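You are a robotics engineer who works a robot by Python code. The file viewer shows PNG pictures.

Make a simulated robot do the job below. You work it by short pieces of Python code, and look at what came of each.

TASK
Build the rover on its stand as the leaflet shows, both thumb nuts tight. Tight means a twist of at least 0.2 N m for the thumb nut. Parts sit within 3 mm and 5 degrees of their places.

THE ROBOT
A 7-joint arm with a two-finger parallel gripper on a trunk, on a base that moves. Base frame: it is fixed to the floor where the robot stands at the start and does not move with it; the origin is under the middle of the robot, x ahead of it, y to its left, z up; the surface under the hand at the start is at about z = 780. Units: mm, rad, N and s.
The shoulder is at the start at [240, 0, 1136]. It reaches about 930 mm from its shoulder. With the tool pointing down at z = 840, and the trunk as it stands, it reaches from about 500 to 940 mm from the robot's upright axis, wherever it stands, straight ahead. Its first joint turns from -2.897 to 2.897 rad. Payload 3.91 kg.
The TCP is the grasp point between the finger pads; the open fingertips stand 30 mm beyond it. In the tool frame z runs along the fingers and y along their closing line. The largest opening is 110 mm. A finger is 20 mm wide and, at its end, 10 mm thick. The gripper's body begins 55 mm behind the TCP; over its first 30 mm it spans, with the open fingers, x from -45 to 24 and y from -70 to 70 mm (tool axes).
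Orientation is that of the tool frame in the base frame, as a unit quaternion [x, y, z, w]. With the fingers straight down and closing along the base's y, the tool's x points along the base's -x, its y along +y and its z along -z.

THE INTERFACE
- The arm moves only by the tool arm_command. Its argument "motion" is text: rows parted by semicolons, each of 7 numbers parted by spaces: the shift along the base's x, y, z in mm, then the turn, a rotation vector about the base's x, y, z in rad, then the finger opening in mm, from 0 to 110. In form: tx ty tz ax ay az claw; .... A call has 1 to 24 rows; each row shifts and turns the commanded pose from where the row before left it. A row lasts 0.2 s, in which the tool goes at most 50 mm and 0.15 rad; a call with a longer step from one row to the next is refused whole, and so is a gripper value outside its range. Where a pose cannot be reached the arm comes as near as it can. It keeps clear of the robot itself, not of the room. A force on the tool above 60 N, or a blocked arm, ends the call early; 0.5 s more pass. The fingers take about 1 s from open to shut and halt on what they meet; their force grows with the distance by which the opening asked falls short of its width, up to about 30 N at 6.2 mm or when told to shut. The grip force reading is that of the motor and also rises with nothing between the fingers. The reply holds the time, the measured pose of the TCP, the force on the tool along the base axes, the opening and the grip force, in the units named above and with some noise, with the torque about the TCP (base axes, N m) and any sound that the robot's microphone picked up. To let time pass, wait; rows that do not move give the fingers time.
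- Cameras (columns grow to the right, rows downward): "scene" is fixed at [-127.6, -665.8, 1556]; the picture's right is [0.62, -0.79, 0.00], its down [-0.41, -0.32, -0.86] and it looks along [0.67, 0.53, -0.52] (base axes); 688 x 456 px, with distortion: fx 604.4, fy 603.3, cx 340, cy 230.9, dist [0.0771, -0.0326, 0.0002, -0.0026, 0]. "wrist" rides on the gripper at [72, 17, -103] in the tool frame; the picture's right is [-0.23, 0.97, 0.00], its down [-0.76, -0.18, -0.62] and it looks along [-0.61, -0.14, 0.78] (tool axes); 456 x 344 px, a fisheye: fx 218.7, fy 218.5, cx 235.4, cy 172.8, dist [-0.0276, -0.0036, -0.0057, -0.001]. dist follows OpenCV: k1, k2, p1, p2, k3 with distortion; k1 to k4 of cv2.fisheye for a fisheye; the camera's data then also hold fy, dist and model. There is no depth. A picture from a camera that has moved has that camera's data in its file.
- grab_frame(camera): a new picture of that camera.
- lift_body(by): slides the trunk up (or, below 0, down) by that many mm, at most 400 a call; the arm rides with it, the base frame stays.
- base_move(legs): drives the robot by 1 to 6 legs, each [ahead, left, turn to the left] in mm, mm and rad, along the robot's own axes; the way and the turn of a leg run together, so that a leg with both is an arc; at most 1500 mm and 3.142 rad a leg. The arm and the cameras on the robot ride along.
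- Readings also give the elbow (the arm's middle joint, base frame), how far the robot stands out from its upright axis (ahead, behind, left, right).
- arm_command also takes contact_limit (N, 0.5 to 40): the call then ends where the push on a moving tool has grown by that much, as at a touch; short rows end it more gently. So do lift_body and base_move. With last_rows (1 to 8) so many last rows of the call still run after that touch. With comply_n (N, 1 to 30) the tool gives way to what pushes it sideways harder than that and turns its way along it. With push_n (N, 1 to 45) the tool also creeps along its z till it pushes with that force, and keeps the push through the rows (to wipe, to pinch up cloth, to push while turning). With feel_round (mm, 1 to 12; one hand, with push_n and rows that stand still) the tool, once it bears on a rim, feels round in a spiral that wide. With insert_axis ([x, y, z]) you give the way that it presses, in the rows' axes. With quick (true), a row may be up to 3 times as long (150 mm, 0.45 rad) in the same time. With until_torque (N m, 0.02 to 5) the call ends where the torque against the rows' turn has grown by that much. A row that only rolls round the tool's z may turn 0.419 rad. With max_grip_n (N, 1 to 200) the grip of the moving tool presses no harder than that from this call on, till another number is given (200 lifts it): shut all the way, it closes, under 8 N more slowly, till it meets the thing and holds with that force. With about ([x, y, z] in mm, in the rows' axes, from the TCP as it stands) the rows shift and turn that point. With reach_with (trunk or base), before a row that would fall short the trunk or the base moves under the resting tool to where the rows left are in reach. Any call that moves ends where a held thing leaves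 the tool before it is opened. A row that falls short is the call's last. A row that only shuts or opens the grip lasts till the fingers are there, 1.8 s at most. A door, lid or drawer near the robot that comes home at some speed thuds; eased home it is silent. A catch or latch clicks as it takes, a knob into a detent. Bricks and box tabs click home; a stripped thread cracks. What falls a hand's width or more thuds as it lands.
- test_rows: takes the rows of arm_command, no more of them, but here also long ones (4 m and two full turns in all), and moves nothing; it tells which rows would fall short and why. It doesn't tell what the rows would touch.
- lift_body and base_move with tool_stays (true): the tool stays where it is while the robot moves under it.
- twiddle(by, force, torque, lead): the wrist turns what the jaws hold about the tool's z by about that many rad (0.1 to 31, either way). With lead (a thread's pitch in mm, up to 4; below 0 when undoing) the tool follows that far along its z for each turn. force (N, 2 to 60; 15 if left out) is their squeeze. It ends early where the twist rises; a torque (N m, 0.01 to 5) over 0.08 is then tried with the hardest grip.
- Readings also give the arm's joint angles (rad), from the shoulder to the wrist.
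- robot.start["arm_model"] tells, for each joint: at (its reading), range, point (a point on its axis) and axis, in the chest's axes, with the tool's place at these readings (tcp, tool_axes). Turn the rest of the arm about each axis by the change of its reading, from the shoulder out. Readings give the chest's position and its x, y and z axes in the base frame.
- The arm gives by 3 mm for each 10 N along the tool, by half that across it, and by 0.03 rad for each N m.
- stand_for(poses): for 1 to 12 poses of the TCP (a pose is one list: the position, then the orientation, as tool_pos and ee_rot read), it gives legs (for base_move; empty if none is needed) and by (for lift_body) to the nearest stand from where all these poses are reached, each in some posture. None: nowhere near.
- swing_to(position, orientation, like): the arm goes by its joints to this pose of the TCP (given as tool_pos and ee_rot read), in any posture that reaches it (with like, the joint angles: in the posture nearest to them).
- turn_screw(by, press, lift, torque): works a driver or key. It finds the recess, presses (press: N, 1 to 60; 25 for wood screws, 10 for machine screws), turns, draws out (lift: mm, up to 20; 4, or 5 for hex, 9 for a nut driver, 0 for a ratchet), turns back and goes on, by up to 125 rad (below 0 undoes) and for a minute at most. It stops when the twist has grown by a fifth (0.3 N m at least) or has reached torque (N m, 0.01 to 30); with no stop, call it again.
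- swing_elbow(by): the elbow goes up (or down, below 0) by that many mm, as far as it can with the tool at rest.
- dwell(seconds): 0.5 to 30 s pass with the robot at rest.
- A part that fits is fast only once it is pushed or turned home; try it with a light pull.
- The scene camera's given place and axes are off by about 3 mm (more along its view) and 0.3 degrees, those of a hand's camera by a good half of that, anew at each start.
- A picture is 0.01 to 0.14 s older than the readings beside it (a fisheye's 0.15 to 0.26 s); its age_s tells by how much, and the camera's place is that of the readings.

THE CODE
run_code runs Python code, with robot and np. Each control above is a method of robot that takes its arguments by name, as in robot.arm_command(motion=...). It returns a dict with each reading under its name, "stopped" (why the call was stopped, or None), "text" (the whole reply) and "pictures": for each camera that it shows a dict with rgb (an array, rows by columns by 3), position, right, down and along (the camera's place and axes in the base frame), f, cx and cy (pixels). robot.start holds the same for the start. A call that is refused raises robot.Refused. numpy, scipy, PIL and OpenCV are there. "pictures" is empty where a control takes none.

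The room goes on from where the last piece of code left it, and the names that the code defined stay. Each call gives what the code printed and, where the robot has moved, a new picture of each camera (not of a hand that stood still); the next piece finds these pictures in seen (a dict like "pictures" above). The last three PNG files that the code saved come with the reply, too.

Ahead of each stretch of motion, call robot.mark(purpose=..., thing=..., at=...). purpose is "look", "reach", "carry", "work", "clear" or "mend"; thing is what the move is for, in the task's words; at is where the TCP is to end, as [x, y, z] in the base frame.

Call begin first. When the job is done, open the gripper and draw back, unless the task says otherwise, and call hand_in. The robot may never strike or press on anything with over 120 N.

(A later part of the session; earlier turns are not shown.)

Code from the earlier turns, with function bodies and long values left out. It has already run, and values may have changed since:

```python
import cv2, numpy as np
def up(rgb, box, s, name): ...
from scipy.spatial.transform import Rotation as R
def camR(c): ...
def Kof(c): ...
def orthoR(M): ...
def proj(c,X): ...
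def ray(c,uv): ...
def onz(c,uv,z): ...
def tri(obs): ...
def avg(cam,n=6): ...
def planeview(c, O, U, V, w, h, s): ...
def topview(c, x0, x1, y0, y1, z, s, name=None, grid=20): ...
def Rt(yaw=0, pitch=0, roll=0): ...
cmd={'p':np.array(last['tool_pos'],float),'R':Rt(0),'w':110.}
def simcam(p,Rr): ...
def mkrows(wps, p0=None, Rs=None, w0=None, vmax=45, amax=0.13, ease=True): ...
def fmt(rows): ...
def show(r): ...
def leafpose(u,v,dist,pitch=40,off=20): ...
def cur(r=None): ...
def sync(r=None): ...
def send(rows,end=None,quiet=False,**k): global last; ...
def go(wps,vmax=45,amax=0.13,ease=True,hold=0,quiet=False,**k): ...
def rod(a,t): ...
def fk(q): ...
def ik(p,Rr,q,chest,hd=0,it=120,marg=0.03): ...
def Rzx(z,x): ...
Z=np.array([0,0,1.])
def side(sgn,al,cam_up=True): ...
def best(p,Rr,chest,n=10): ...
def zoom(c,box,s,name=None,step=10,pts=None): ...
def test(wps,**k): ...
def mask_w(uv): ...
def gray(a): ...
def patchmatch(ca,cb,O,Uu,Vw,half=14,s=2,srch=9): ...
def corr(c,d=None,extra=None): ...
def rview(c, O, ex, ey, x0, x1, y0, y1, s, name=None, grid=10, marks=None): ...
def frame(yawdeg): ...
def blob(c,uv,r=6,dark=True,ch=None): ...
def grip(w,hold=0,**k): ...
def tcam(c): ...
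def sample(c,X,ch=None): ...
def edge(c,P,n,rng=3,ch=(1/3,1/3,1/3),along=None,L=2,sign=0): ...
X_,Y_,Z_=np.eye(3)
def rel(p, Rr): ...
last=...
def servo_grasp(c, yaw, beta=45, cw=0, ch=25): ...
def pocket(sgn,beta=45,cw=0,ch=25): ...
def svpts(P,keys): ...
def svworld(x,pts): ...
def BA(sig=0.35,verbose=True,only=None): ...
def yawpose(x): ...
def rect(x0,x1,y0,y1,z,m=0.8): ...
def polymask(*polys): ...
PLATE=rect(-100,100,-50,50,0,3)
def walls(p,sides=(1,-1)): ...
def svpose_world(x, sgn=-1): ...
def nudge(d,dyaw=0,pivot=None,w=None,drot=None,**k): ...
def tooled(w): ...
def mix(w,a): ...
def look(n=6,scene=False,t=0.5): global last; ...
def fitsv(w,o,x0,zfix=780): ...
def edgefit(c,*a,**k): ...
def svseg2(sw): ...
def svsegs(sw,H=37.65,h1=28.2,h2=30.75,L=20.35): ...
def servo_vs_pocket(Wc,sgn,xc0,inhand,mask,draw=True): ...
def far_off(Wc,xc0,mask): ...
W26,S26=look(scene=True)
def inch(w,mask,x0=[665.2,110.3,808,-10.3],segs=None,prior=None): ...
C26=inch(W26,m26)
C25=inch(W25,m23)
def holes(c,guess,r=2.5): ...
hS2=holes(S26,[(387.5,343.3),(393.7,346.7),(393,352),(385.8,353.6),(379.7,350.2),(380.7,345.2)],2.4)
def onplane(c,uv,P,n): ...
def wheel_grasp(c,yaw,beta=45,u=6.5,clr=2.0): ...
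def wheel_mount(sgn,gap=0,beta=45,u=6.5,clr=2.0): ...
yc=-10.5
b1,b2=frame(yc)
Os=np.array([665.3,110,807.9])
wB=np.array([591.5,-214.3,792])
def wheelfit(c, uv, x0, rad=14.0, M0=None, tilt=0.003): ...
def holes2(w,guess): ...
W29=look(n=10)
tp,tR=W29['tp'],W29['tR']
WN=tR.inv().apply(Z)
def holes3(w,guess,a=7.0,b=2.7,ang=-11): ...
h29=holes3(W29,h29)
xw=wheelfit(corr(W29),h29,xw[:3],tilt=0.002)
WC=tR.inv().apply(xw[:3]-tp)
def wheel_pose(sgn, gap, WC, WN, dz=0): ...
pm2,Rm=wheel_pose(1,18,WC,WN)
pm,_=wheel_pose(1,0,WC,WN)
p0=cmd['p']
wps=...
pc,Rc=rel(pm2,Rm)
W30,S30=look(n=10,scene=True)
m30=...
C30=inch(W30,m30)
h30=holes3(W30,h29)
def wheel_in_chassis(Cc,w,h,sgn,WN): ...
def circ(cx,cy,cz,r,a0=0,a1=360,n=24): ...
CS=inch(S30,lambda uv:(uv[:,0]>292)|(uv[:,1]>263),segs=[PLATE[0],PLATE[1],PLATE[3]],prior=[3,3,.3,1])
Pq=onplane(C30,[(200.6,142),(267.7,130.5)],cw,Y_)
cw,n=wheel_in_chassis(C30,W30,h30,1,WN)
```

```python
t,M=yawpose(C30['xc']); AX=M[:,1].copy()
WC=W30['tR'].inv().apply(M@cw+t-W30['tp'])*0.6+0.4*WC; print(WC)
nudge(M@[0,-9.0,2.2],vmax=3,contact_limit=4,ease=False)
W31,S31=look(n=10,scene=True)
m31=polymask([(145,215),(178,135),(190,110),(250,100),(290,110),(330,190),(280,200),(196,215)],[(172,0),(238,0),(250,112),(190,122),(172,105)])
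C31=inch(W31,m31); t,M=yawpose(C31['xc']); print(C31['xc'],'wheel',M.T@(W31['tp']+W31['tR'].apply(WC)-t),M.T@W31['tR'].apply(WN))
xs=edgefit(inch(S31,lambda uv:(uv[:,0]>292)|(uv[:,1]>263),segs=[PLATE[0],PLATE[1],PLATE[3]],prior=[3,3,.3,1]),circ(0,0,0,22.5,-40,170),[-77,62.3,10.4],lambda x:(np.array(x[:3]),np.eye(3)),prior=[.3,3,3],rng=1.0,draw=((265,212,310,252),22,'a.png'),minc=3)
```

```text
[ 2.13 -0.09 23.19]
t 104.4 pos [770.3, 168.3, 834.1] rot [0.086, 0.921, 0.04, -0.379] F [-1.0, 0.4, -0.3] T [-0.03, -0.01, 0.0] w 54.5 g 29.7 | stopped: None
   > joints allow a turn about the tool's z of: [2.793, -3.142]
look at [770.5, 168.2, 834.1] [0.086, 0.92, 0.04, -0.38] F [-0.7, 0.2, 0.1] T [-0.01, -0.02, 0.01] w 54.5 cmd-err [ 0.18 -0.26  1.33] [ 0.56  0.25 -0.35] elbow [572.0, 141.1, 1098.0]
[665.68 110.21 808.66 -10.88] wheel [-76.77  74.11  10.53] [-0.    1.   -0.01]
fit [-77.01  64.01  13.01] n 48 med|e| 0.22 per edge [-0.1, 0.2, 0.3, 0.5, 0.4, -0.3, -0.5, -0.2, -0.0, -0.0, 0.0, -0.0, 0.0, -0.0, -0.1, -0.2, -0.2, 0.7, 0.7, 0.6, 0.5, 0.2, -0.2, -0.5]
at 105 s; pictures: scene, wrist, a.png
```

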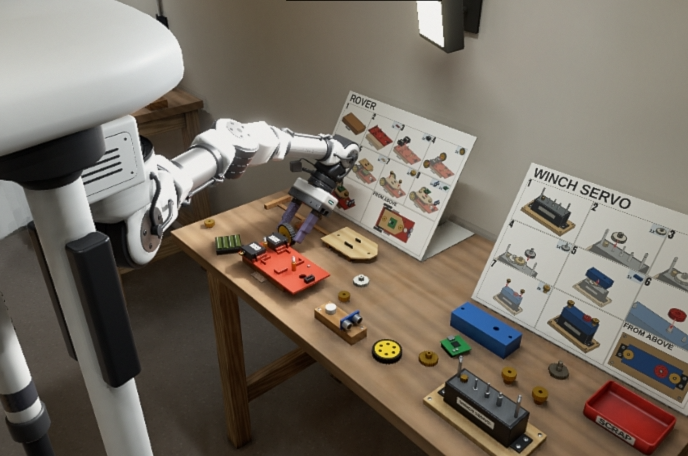

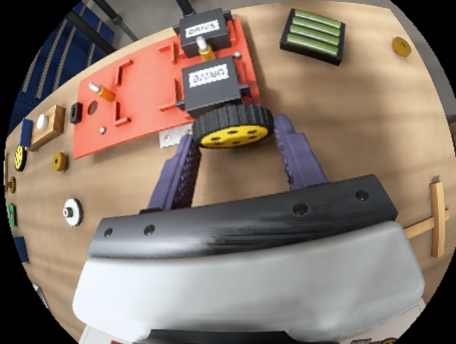

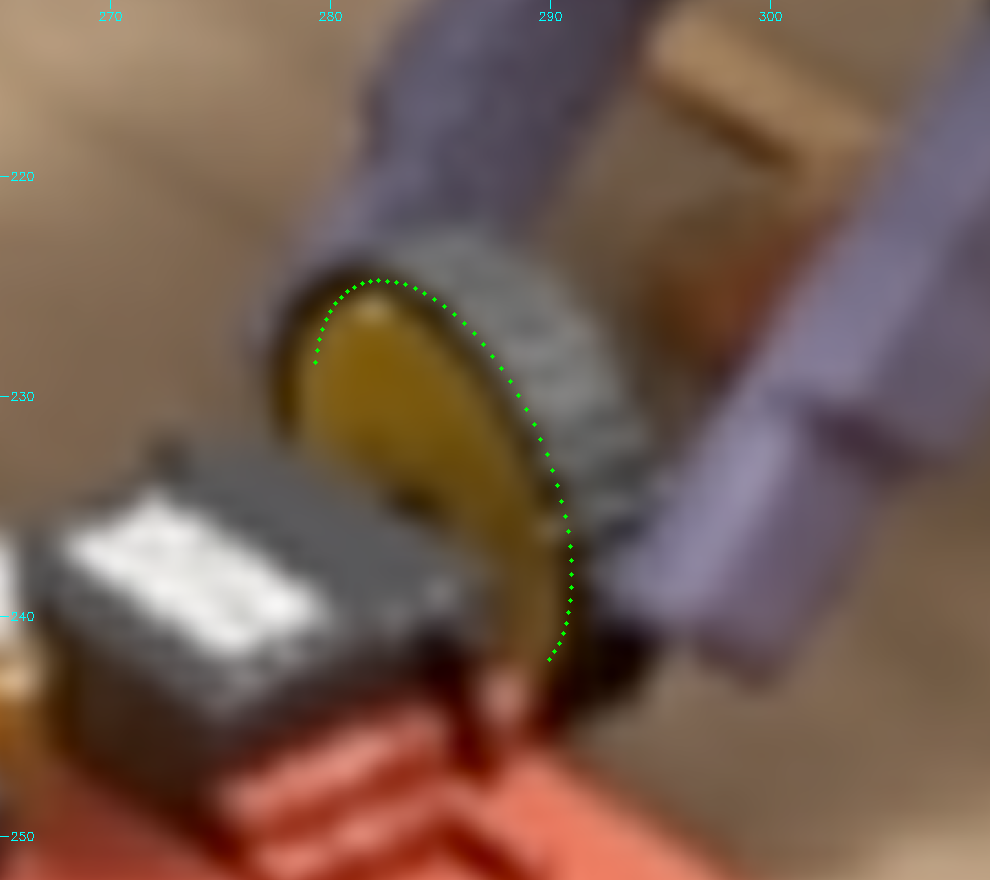

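```python
robot.mark(purpose='work',thing='wheel',at=[float(v) for v in cur()[0]-8*AX])
def wheelstate(sgn,mask,show=True):
    w=look(n=8); Cc=inch(w,mask); t,M=yawpose(Cc['xc']); h=holes3(w,HREF,b=2.2)
    print('chassis',Cc['xc'],'wheel outer face',M.T@(w['tp']+w['tR'].apply(WC)-t),'axis',np.degrees(M.T@w['tR'].apply(WN))[[0,2]],'slip px',np.median(h-HREF,0),'F along axes',M.T@np.array(last['contact_force']))
    return w,Cc
HREF=h30.copy()
nudge(M@[-0.15,-8.5,-0.2],vmax=1.2,contact_limit=6,ease=False)
m32=polymask([(145,215),(178,135),(190,110),(250,100),(290,110),(330,190),(280,200),(196,215)],[(172,0),(242,0),(256,118),(190,130),(172,112)])
W32,C32=wheelstate(1,m32)
zoom(W32,(150,20,320,180),7,'a.png',10);
```

```text
t 106.8 pos [762.7, 169.6, 834.7] rot [0.086, 0.92, 0.04, -0.38] F [0.5, 0.4, -0.1] T [0.02, 0.0, 0.02] w 54.5 g 30.2 | stopped: None
   > joints allow a turn about the tool's z of: [2.967, -3.142]
look at [762.7, 169.6, 834.7] [0.086, 0.92, 0.04, -0.38] F [0.1, 0.9, 0.4] T [0.01, -0.01, -0.02] w 54.5 cmd-err [ 0.69 -0.61  2.13] [ 0.56  0.25 -0.35] elbow [566.3, 152.5, 1107.3]
chassis [665.25 110.81 809.14 -10.89] wheel outer face [-76.18  66.7   10.65] axis [-0.05 -0.45] slip px [-0.06  0.02] F along axes [-0.9  -0.07  0.4 ]
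at 107 s; pictures: scene, wrist, a.png
```

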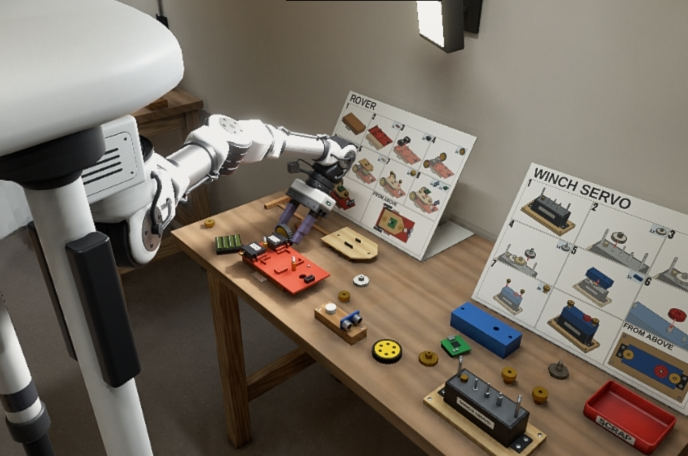

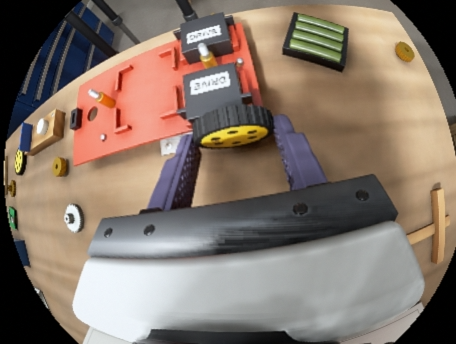

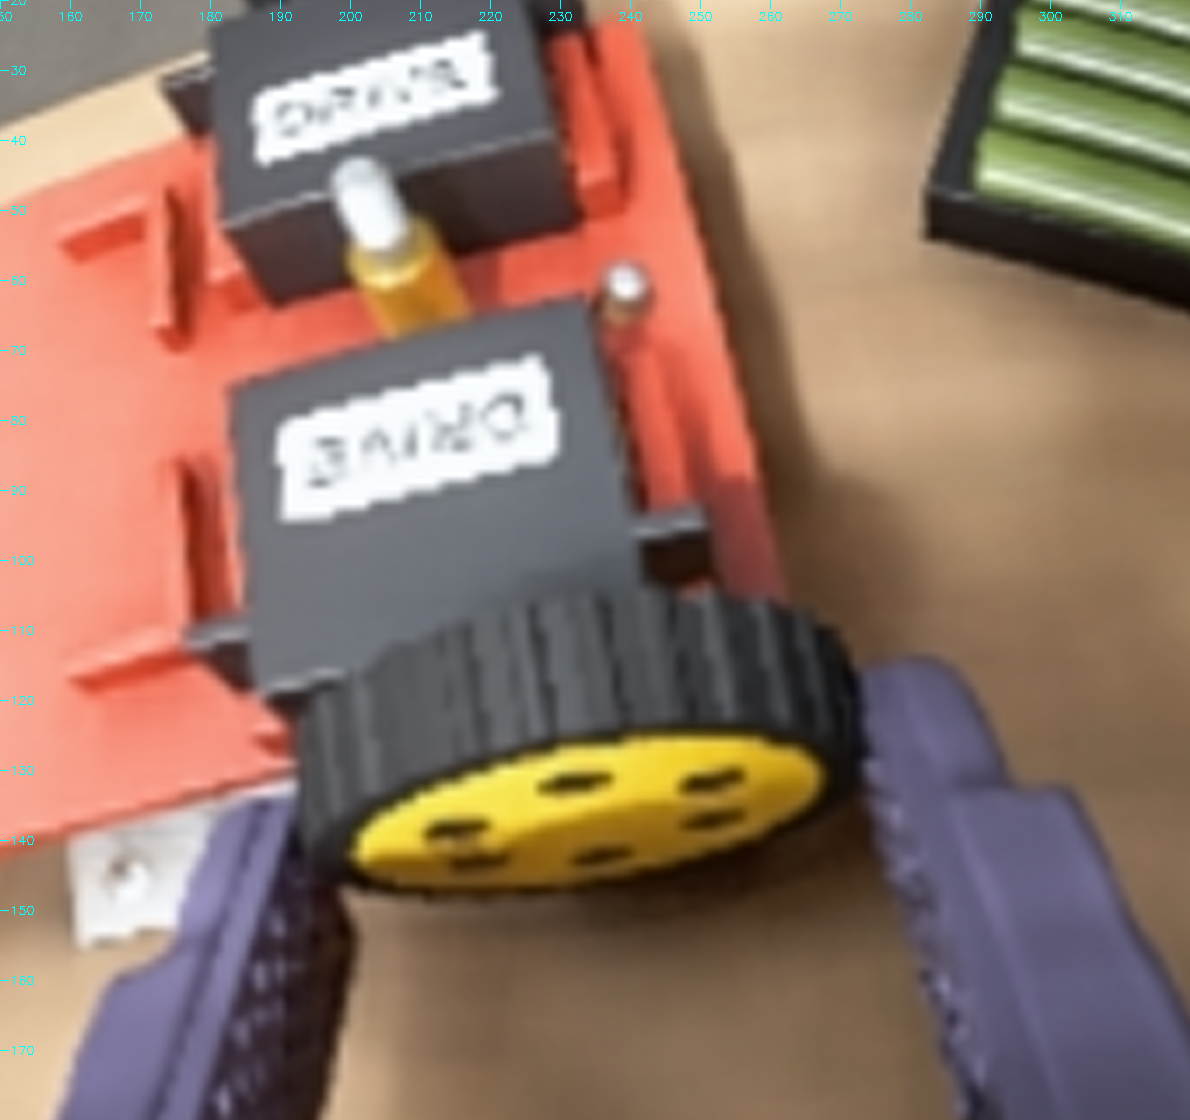

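```python
nudge(M@[-0.3,-5,-0.3],vmax=1.0,contact_limit=10,ease=False)
W33,C33=wheelstate(1,m32)
print(onz(C33,[(189.5,80),(227.5,71),(229.5,85.5),(190.3,94.5)],20.3).mean(0))
zoom(W33,(150,20,320,180),7,'a.png',10);
```

```text
t 108.8 pos [758.8, 169.7, 834.7] rot [0.085, 0.922, 0.039, -0.375] F [7.9, -0.7, -1.6] T [0.0, -0.15, -0.03] w 54.5 g 30.1 | stopped: None
   > joints allow a turn about the tool's z of: [2.967, -3.142]
   > heard: snap
look at [758.8, 169.7, 834.8] [0.085, 0.922, 0.039, -0.375] F [9.0, -0.2, -1.0] T [-0.02, -0.12, -0.02] w 54.6 cmd-err [ 1.65 -1.75  2.53] [ 0.44 -0.36 -0.2 ] elbow [561.7, 161.7, 1110.8]
chassis [663.7  109.85 808.62 -10.79] wheel outer face [-76.61  64.49  11.08] axis [-0.09  0.17] slip px [-0.06 -0.04] F along axes [-1.49  8.88 -1.  ]
[-66.67  22.76  20.3 ]
at 109 s; pictures: scene, wrist, a.png
```

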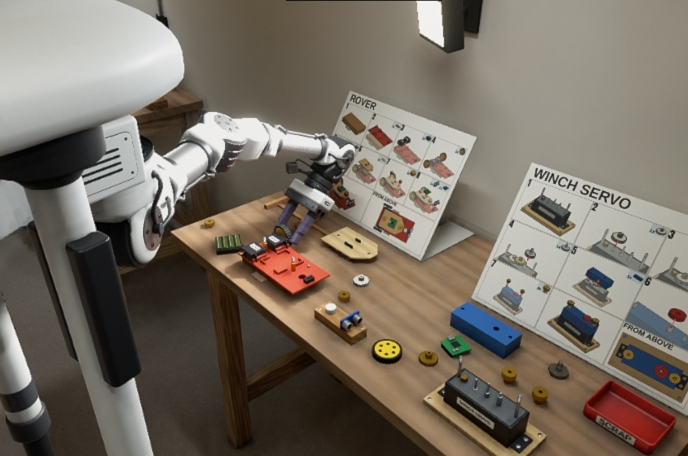

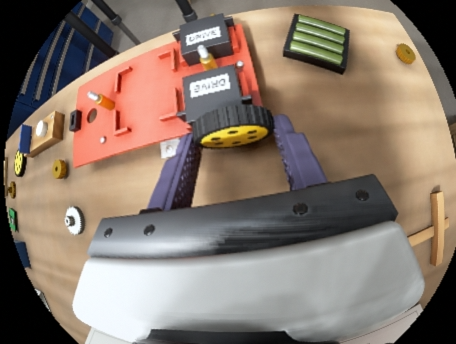

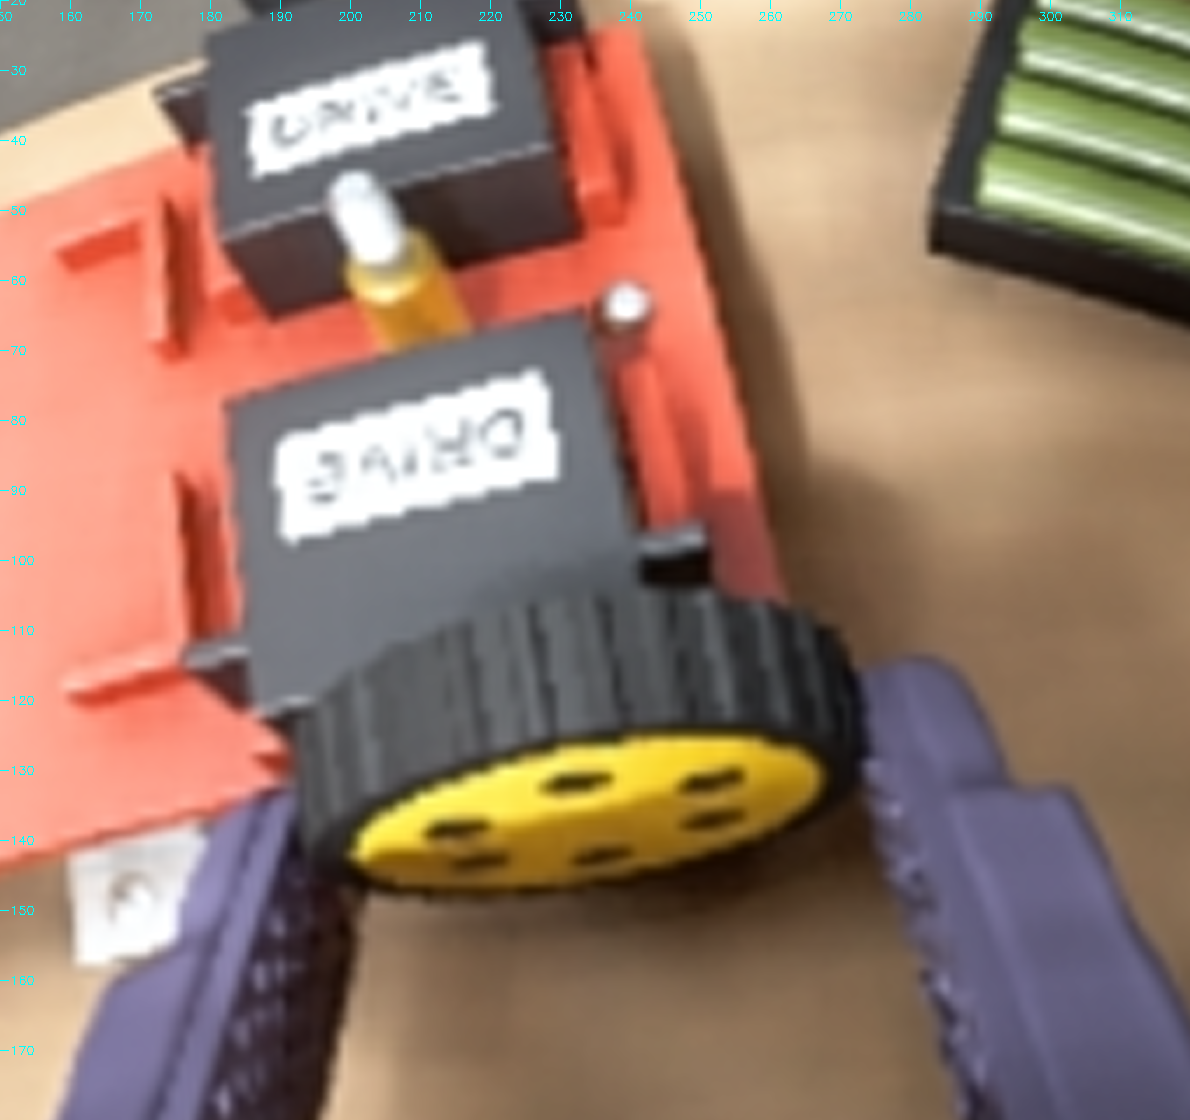

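```python
robot.mark(purpose='clear',thing='wheel',at=[778,166,885])
go([(cmd['p']+1.3*AX+[0,-0.6,0],None,66)],hold=2,quiet=True)
zt=cmd['R'].apply([0,0,1])
go([(cmd['p']-zt*15+[0,0,12],None,68),(cmd['p']-zt*18+[0,0,45],Rt(yc,-34),68)],vmax=20)
W34,S34=look(scene=True)
zoom(W34,(150,0,320,160),7,'a.png',10);
zoom(S34,(225,205,325,285),11,'b.png',10);
pgB,RgB=wheel_grasp(wB,-10); pn,Rn=wheel_pose(-1,0,WC,WN); pn2,_=wheel_pose(-1,18,WC,WN); print(pgB,pn,pn2)
for via in ([660,0,905],[690,0,930]):
    test([([700,0,915],Rt(-9,-10),70),([590,-205,870],Rt(-10,22),68),(pgB+[-8,0,26],RgB,64),(pgB,RgB,64),(pgB+[10,0,70],RgB,50),(via,RgB*R.from_rotvec([0,0,np.pi/2]),50),(pn2+[10,0,60],Rn,50),(pn2,Rn,50),(pn,Rn,50)])
```

```text
t 111.7 pos [771.4, 168.4, 891.2] rot [0.087, 0.952, 0.029, -0.292] F [-0.6, 0.2, 0.4] T [0.02, 0.0, -0.01] w 67.7 g 0.1 | stopped: None
   > joints allow a turn about the tool's z of: [2.967, -2.967]
look at [771.3, 168.4, 891.1] [0.087, 0.952, 0.029, -0.292] F [-1.0, 0.8, 0.5] T [-0.01, 0.01, -0.01] w 67.7 cmd-err [0.45 0.09 1.01] [ 0.27  0.08 -0.02] elbow [542.2, 198.7, 1166.3]
[ 577.01 -211.75  810.28] [596.66 200.96 832.95] [578.96 204.24 832.95]
would fall short: row 7 (row 7: the arm would meet the robot's body; short by 40.0 mm and 0.279 rad; another posture of the arm reaches the last pose; with reach_with the robot looks for a place from which the rows are in reach)
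would fall short: row 7 (row 7: the arm would meet the robot's body; short by 28.0 mm and 0.192 rad; another posture of the arm reaches the last pose; with reach_with the robot looks for a place from which the rows are in reach)
at 112 s; pictures: scene, wrist, a.png, b.png
```

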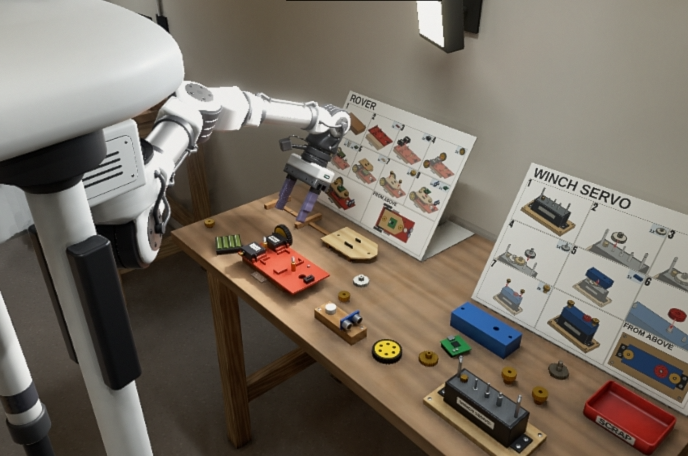

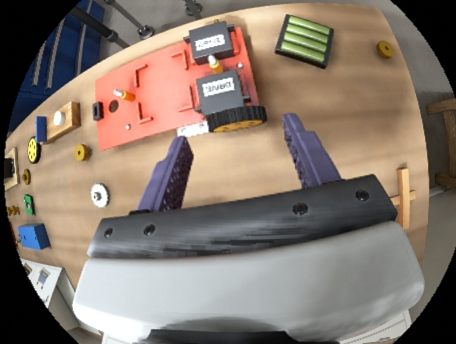

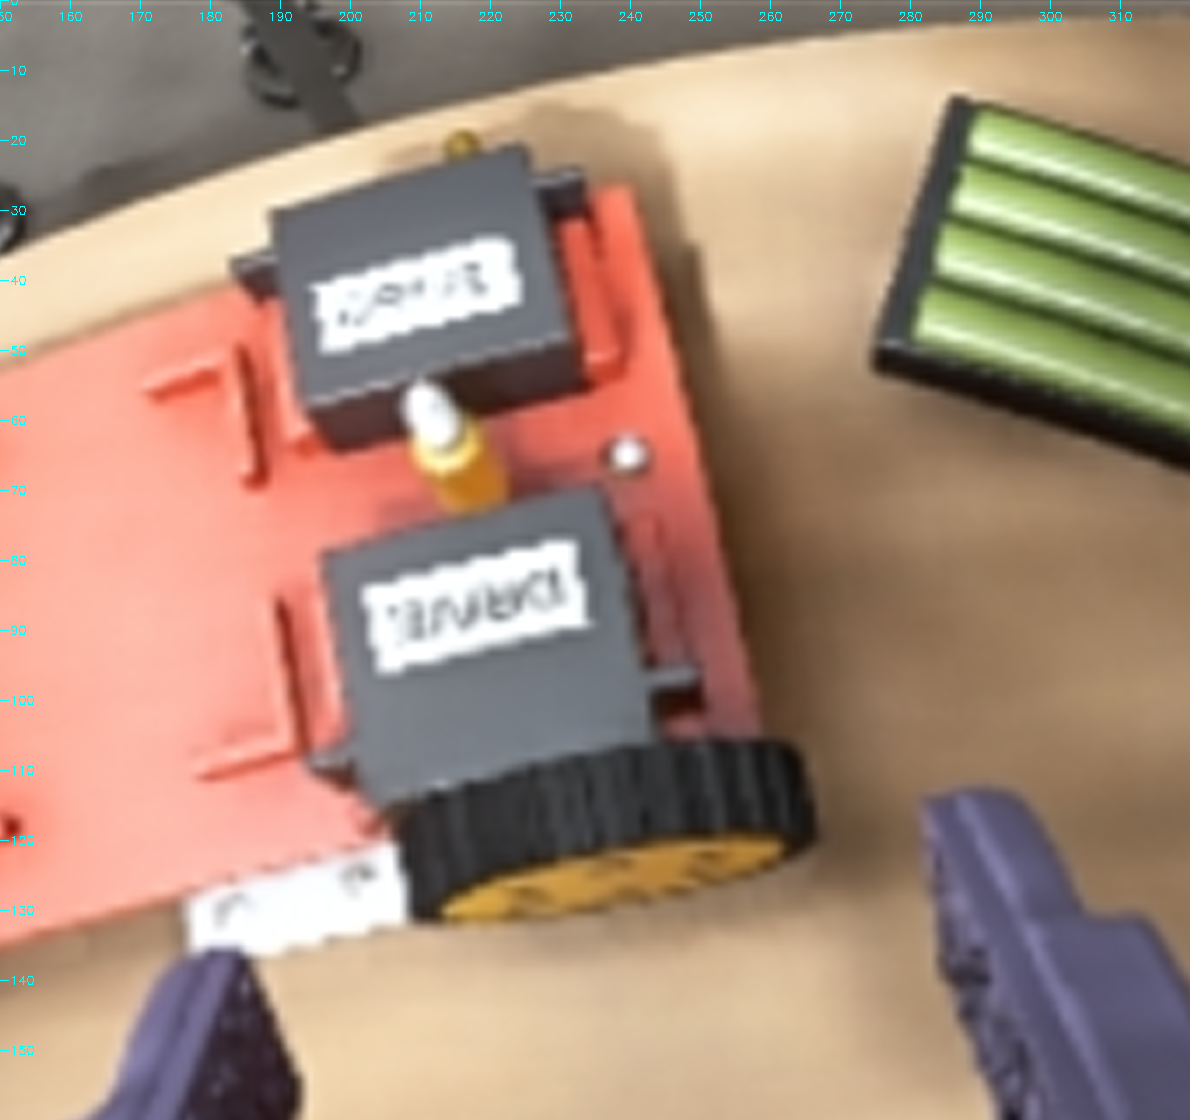

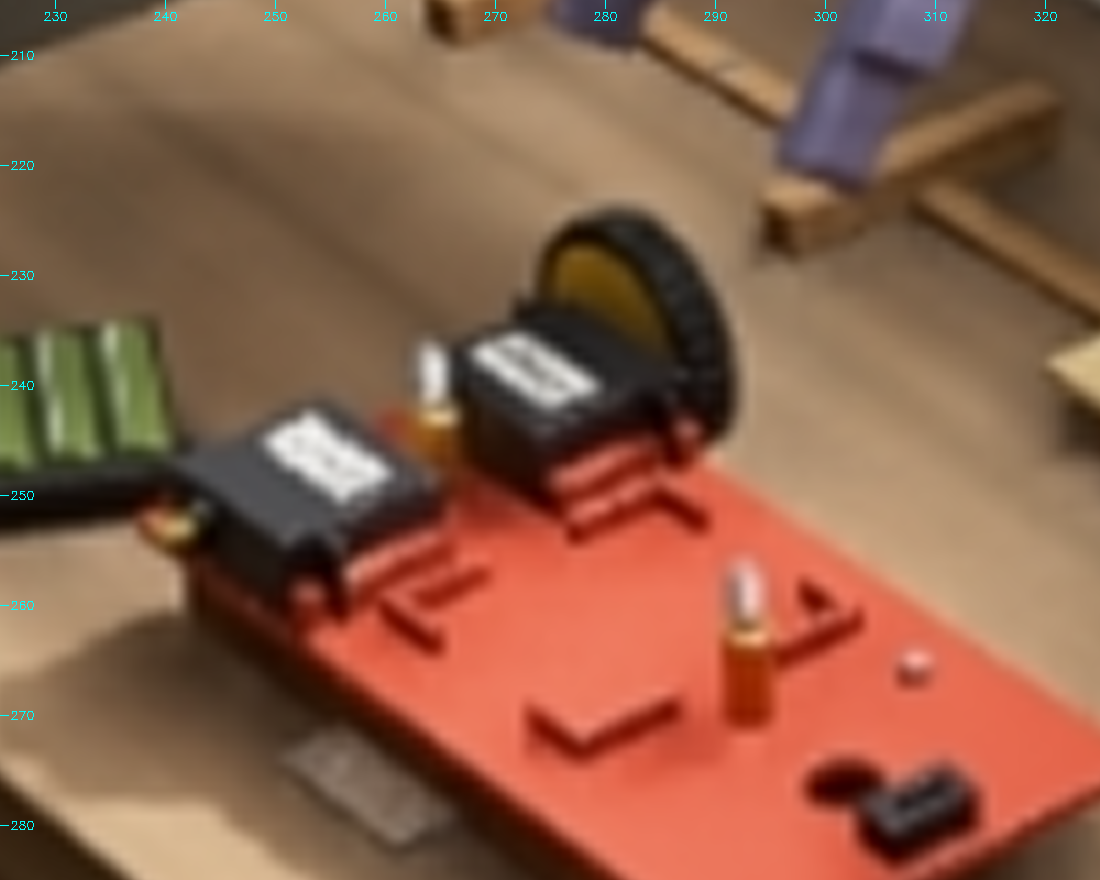

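```python
C34=inch(W34,polymask([(140,215),(172,135),(190,135),(195,160),(180,215)],[(180,35),(228,18),(236,30),(236,60),(190,68)],[(190,105),(268,100),(268,135),(205,135)]))
print(C34['xc'],'far label',onz(C34,[(201.8,84.3),(232,77),(234.3,89),(204.2,96.3)],20.3).mean(0),'near label',onz(C34,[(194.3,40.7),(222.5,33.7),(224.3,43.5),(196,50.3)],20.3).mean(0),'wheel top edges',onz(C34,[(232,108),(234,120.3)],38))
yc=-10.75; b1,b2=frame(yc); Os=np.array([664.7,109.8,808.4])
for beta,hd in ((45,-10),(52,-10),(55,-20)):
    pgB,RgB=wheel_grasp(wB,hd,beta,u=10*np.cos(np.radians(beta))); pn,Rn=wheel_mount(-1,-2,beta); pn2,_=wheel_mount(-1,16,beta)
    print(beta,pgB,pn)
    test([([700,0,915],Rt(-9,-10),70),([590,-205,870],Rt(hd,22),68),(pgB+[-8,0,26],RgB,64),(pgB,RgB,64),(pgB+[20,0,65],RgB,50),([660,-60,895],Rt(-10,45)*R.from_rotvec([0,0,np.pi*.4]),50),([640,80,885],Rt(-10,42)*R.from_rotvec([0,0,np.pi*.8]),50),(pn2+[3,-10,25],Rn,50),(pn2,Rn,50),(pn,Rn,50),(pn+[-10,2,25],Rn,66),(pn+[5,0,70],Rt(yc+180,-22),66)])
```

```text
[664.15 109.52 808.1  -10.82] far label [-66.78  24.98  20.3 ] near label [-66.32 -26.18  20.3 ] wheel top edges [[-77.52  52.51  38.  ]
 [-77.22  62.95  38.  ]]
45 [ 577.57 -211.84  810.28] [597.93 200.85 833.11]
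every row is in reach
52 [ 574.28 -211.26  808.35] [599.83 200.49 835.54]
every row is in reach
55 [ 573.8  -207.86  807.4 ] [600.76 200.31 836.47]
every row is in reach
at 112 s; pictures: scene, wrist
```

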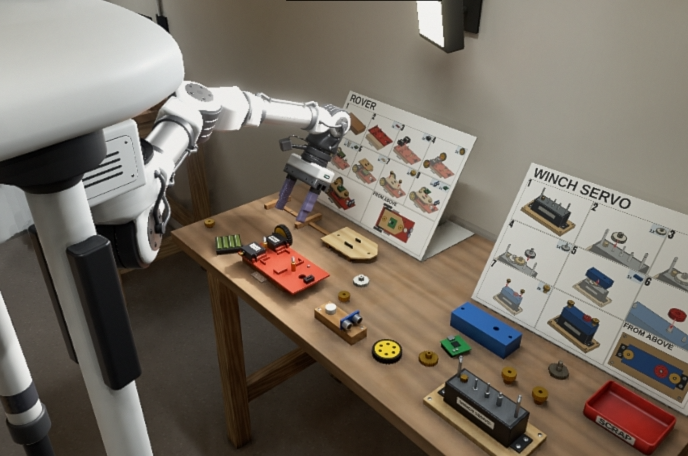

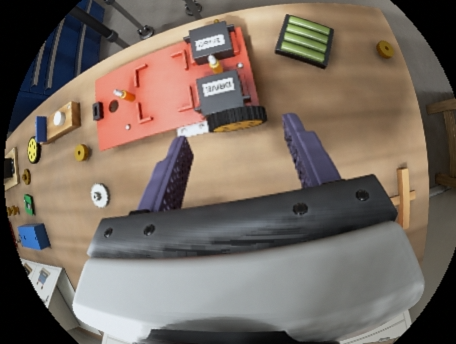

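```python
pgB,RgB=wheel_grasp(wB,-10)
robot.mark(purpose='reach',thing='wheel',at=[float(v) for v in pgB])
go([([700,0,910],Rt(-10,-8),66),([572,-206,868],Rt(-10,26),66)],vmax=42)
W35=look(); print(last['joint angles'])
c=corr(W35); PB=onz(corr(S26),hS2,792); PB+=wB-PB.mean(0)
h35=holes(W35,proj(c,PB),5); h35=holes2(W35,h35); xw=wheelfit(c,h35,wB)
zoom(W35,(110,20,340,200),6,'a.png',10,h35);
```

```text
t 115.0 pos [572.6, -207.4, 869.9] rot [0.082, 0.971, -0.02, 0.225] F [-0.2, 0.9, 0.5] T [-0.01, -0.01, 0.0] w 65.8 g 0.0 | stopped: None
   > joints allow a turn about the tool's z of: [5.061, -1.745]
look at [571.7, -205.9, 869.5] [0.082, 0.971, -0.019, 0.224] F [-0.9, -0.3, -0.4] T [0.01, 0.02, -0.01] w 65.8 cmd-err [-0.3  0.1  1.5] [-0.01  0.02  0.34] elbow [573.1, 126.0, 1199.9]
[-0.456, 1.77, 1.955, 2.416, -0.953, -1.299, -1.937]
wheel [ 593.63 -212.87  791.42] tilt [-0.04  0.05] rms px 0.07 sd [0.48 0.17 0.53]
at 116 s; pictures: scene, wrist, a.png
```

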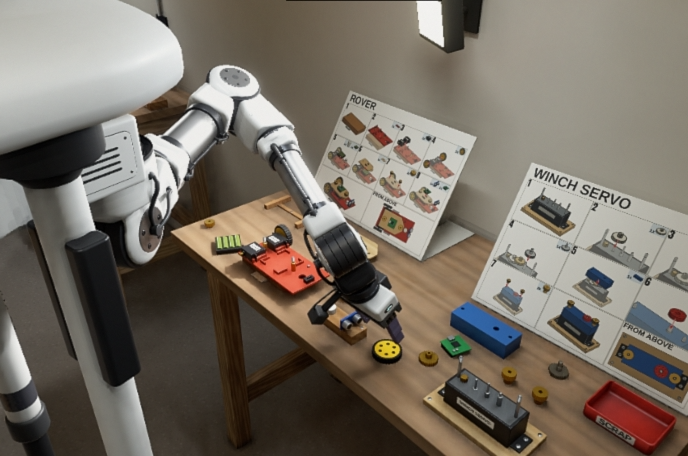

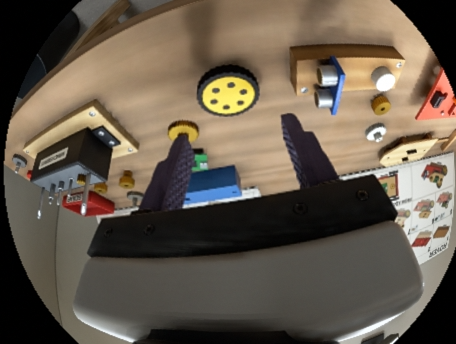

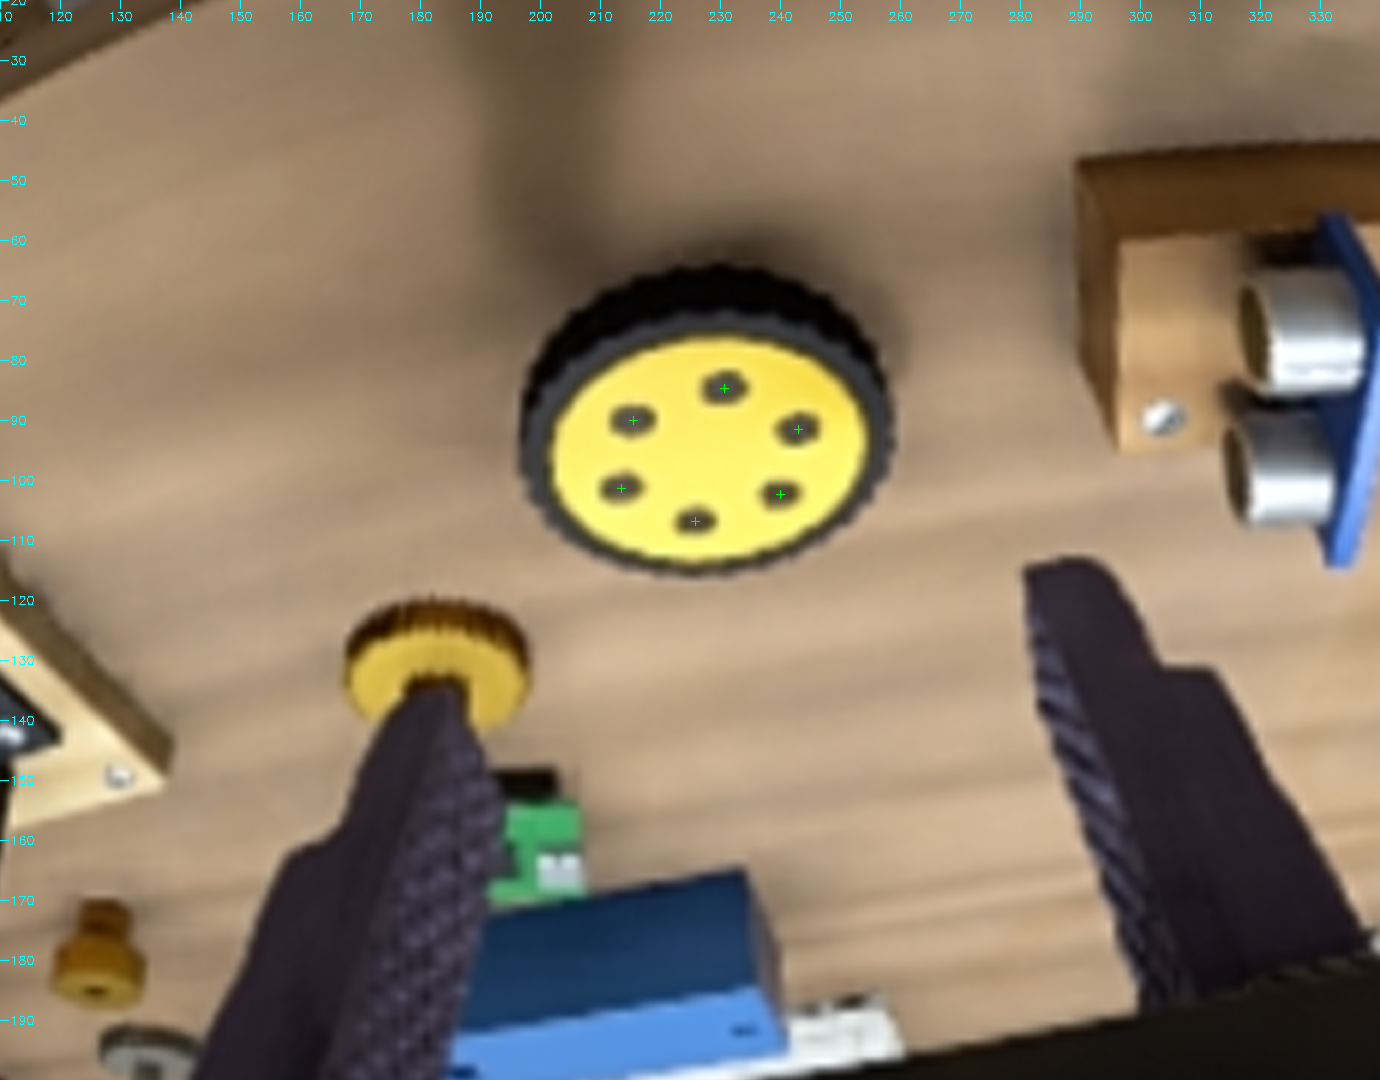

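```python
wB=np.r_[onz(c,h35,792.2).mean(0)]; PB=onz(c,h35,792.2); print(wB)
pg,Rg=wheel_grasp(wB,-10)
go([(pg+[-8,1,26],Rt(-10,42),65),(pg+[-1,0,12],Rg,64)],vmax=18,amax=0.1,quiet=True)
pc,Rc=rel(pg+[0,0,4],Rg)
go([(pc,Rc,64)],vmax=3,contact_limit=4)
W36=look(); c=corr(W36)
h36=holes3(W36,proj(c,PB)); xw=wheelfit(c,h36,wB)
pg,Rg=wheel_grasp(xw[:3],-10); pg[2]+=0.6*(xw[2]-792); print(pg,pg-cur()[0],last['joint angles'])
zoom(W36,(150,70,320,190),8,'a.png',10,h36);
```

```text
[ 592.91 -212.64  792.2 ]
t 118.5 pos [579.6, -208.4, 815.0] rot [0.079, 0.921, -0.031, 0.38] F [0.9, -0.6, 0.3] T [0.0, -0.03, 0.0] w 64.8 g 0.1 | stopped: None
   > joints allow a turn about the tool's z of: [5.585, -2.269]
look at [579.2, -208.4, 814.9] [0.079, 0.921, -0.031, 0.38] F [0.0, 0.5, 0.5] T [0.01, -0.01, 0.02] w 64.8 cmd-err [ 0.15 -0.84  2.13] [0.29 0.29 0.49] elbow [591.2, 88.4, 1141.0]
wheel [ 593.45 -213.89  792.91] tilt [-0.02  0.14] rms px 0.08 sd [0.45 0.15 0.16]
[ 578.96 -211.34  810.83] [-0.24 -2.94 -4.07] [-0.321, 1.651, 2.232, 2.417, -0.407, -1.513, -2.215]
at 119 s; pictures: scene, wrist, a.png
```

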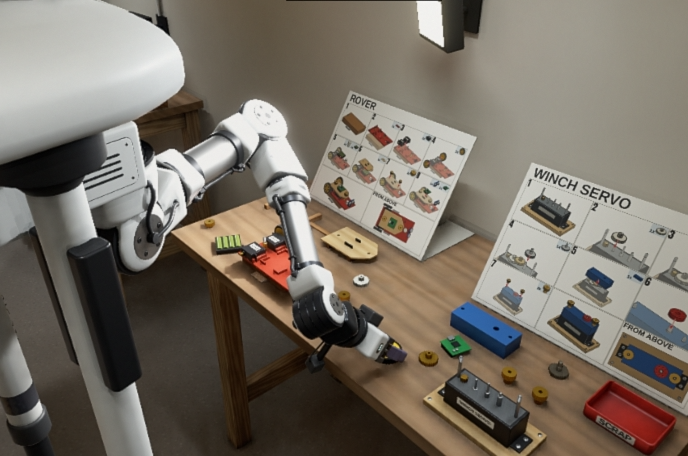

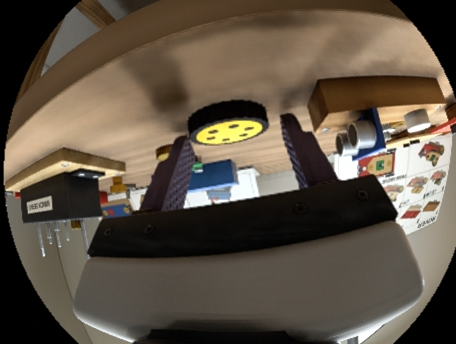

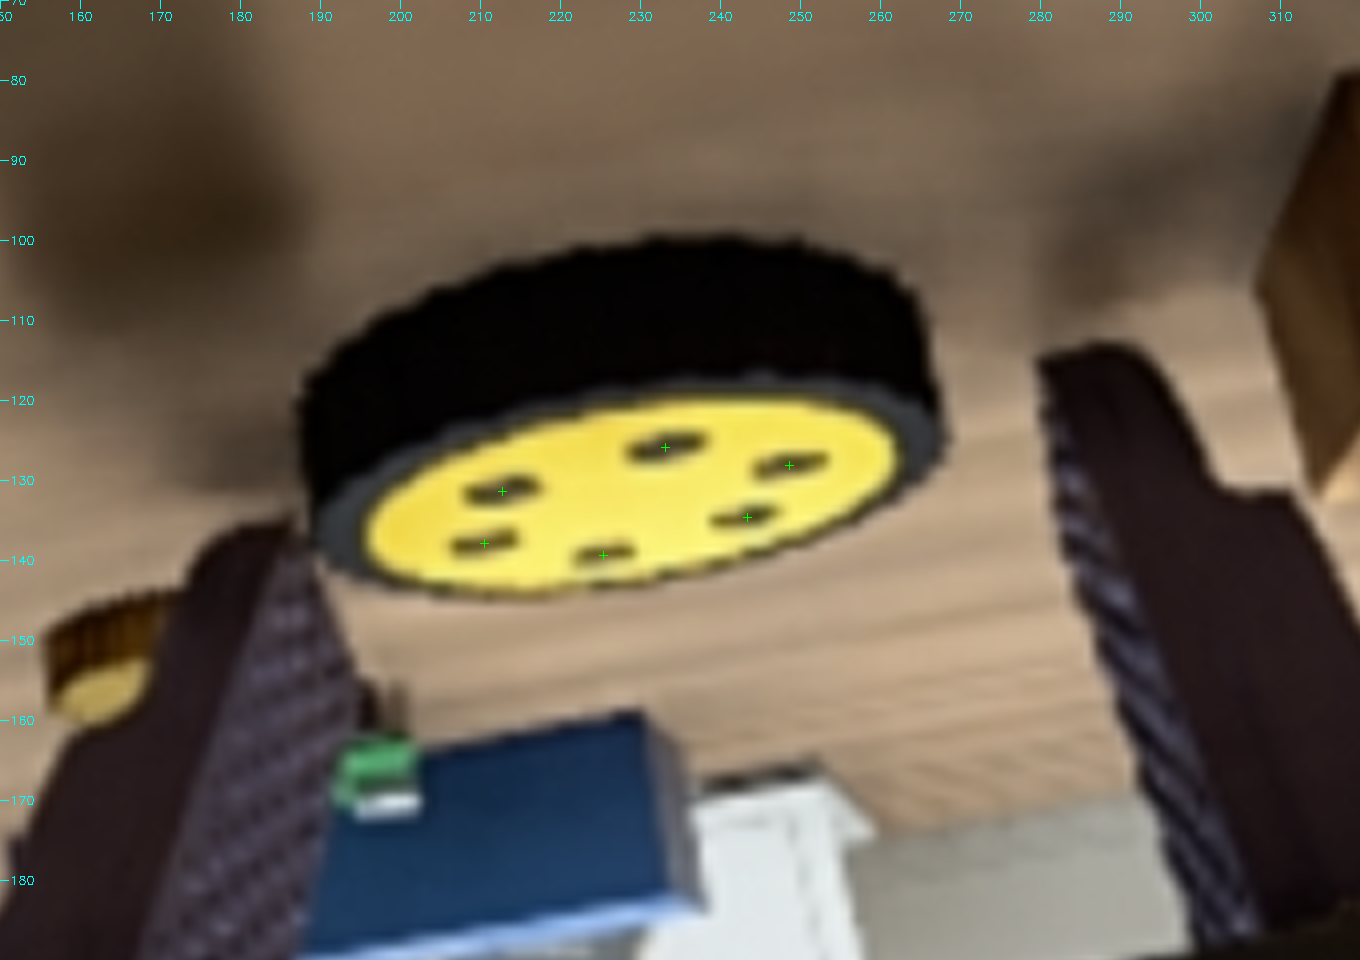

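```python
pc,Rc=rel(pg,Rg)
go([(pc,Rc,62)],vmax=2,contact_limit=4,ease=False)
grip(44)
W37=look(n=10)
PB=onz(corr(W36),h36,xw[2]); h37=holes3(W37,proj(corr(W37),PB),b=2.3)
xw=wheelfit(corr(W37),h37,xw[:3],tilt=0.002)
tp,tR=W37['tp'],W37['tR']; WCA=WC.copy(); WC=tR.inv().apply(xw[:3]-tp); WN=tR.inv().apply(Z); print('outer face centre in tool',WC,'outward axis',WN)
zoom(W37,(170,85,300,175),10,'a.png',10,h37);
pn,Rn=wheel_pose(-1,-2,WC,WN); pn2,_=wheel_pose(-1,16,WC,WN); p0=cmd['p']; Rg=cmd['R']
wps=[(p0+[4,0,35],Rg,None),(p0+[28,10,72],Rg*R.from_rotvec([0,0,.12]),None),([660,-60,895],Rt(-10,45)*R.from_rotvec([0,0,np.pi*.4]),None),([640,80,885],Rt(-10,42)*R.from_rotvec([0,0,np.pi*.8]),None),(pn2+[4,-12,26],Rn,None),(pn2+[0,0,8],Rn,None)]
test(wps+[(pn2,None,None),(pn,None,None)])
```

```text
t 120.3 pos [579.0, -211.7, 809.8] rot [0.082, 0.92, -0.036, 0.382] F [-0.6, -0.1, -0.5] T [0.03, -0.01, 0.02] w 61.7 g 0.0 | stopped: None
   > joints allow a turn about the tool's z of: [5.585, -2.269]
t 121.1 pos [579.0, -211.6, 809.8] rot [0.082, 0.919, -0.036, 0.383] F [-0.1, 0.1, -0.5] T [-0.04, -0.03, 0.0] w 54.6 g 29.8 | stopped: None
   > mean force: [-0.03, -0.08, 0.34]
   > joints allow a turn about the tool's z of: [5.585, -2.269]
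look at [579.0, -211.7, 809.8] [0.082, 0.919, -0.036, 0.383] F [-0.9, -0.5, -0.2] T [-0.01, -0.01, 0.05] w 54.6 cmd-err [ 0.19 -1.2   1.1 ] [0.05 0.06 0.21] elbow [591.3, 84.2, 1136.2]
wheel [ 594.27 -214.57  792.3 ] tilt [-0.05  0.05] rms px 0.19 sd [0.45 0.14 0.14]
outer face centre in tool [ 1.5  -0.04 23.36] outward axis [-0.71 -0.   -0.7 ]
every row is in reach
at 122 s; pictures: scene, wrist, a.png
```

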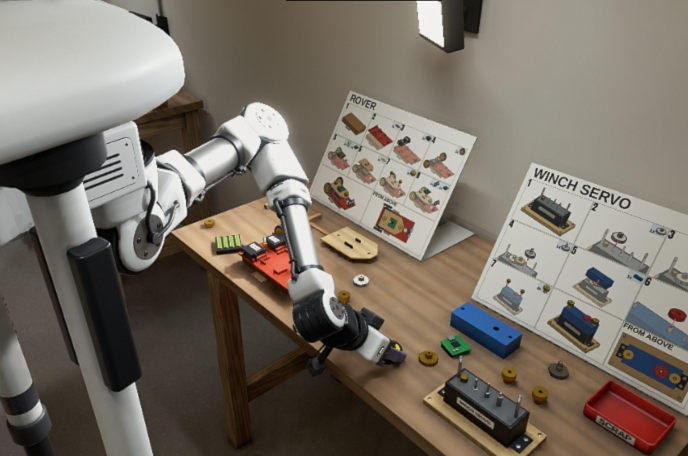

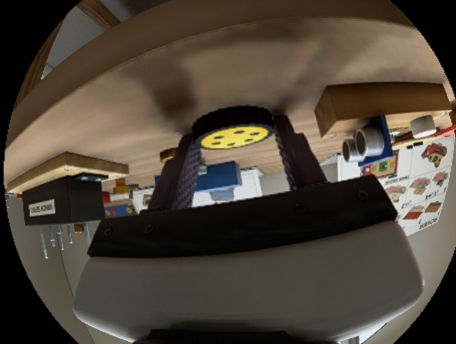

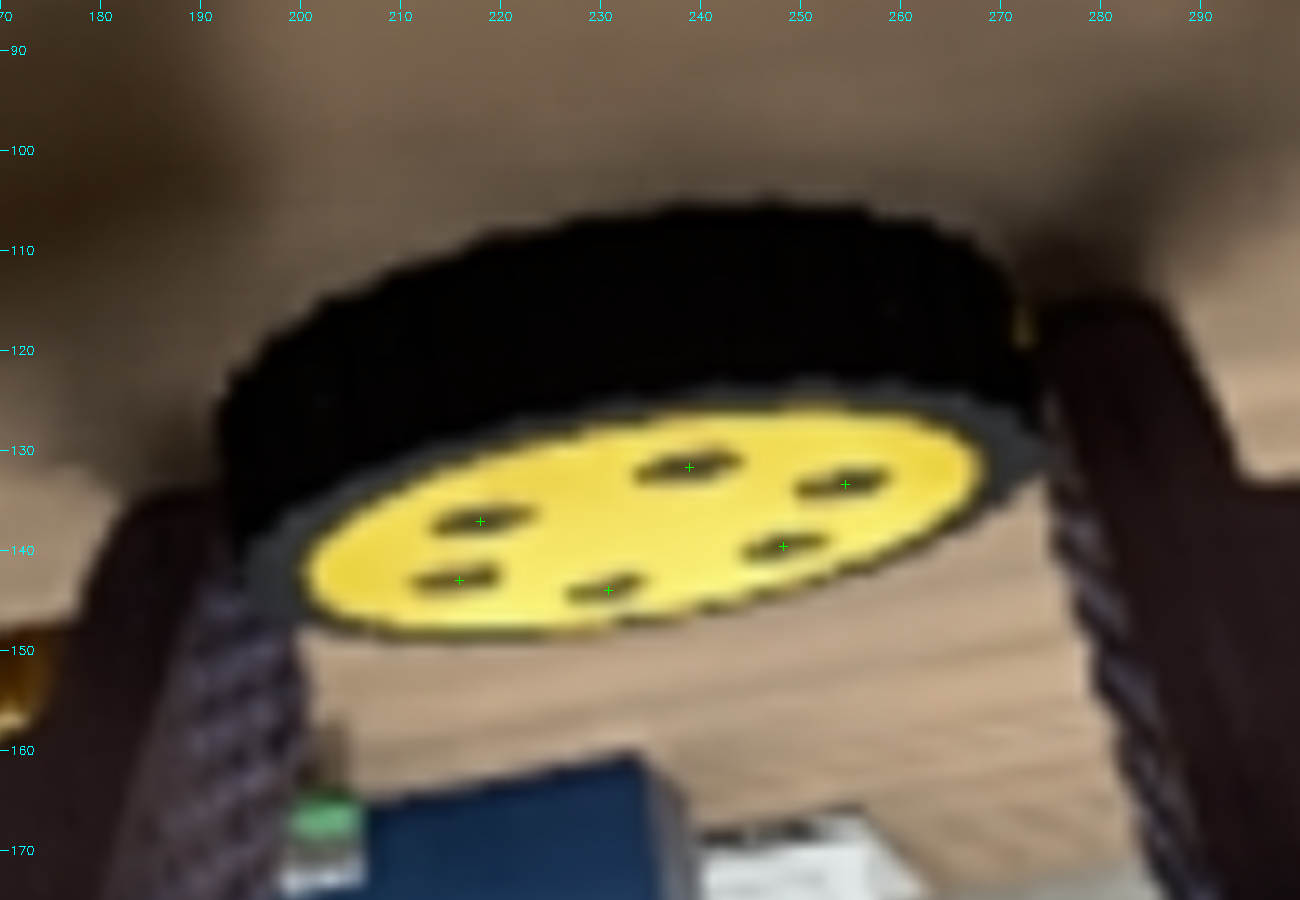

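```python
wps[3]=([632,80,900],wps[3][1],None)
r=robot.test_rows(motion=fmt(mkrows(wps,vmax=38,amax=0.149)[0][:24])); print(r['text'])
test(wps+[(pn2,None,None),(pn,None,None)])
rows,end=mkrows(wps,vmax=38,amax=0.145); print(len(rows))
```

```text
every row is in reach
every row is in reach
25
at 122 s; pictures: scene, wrist
```

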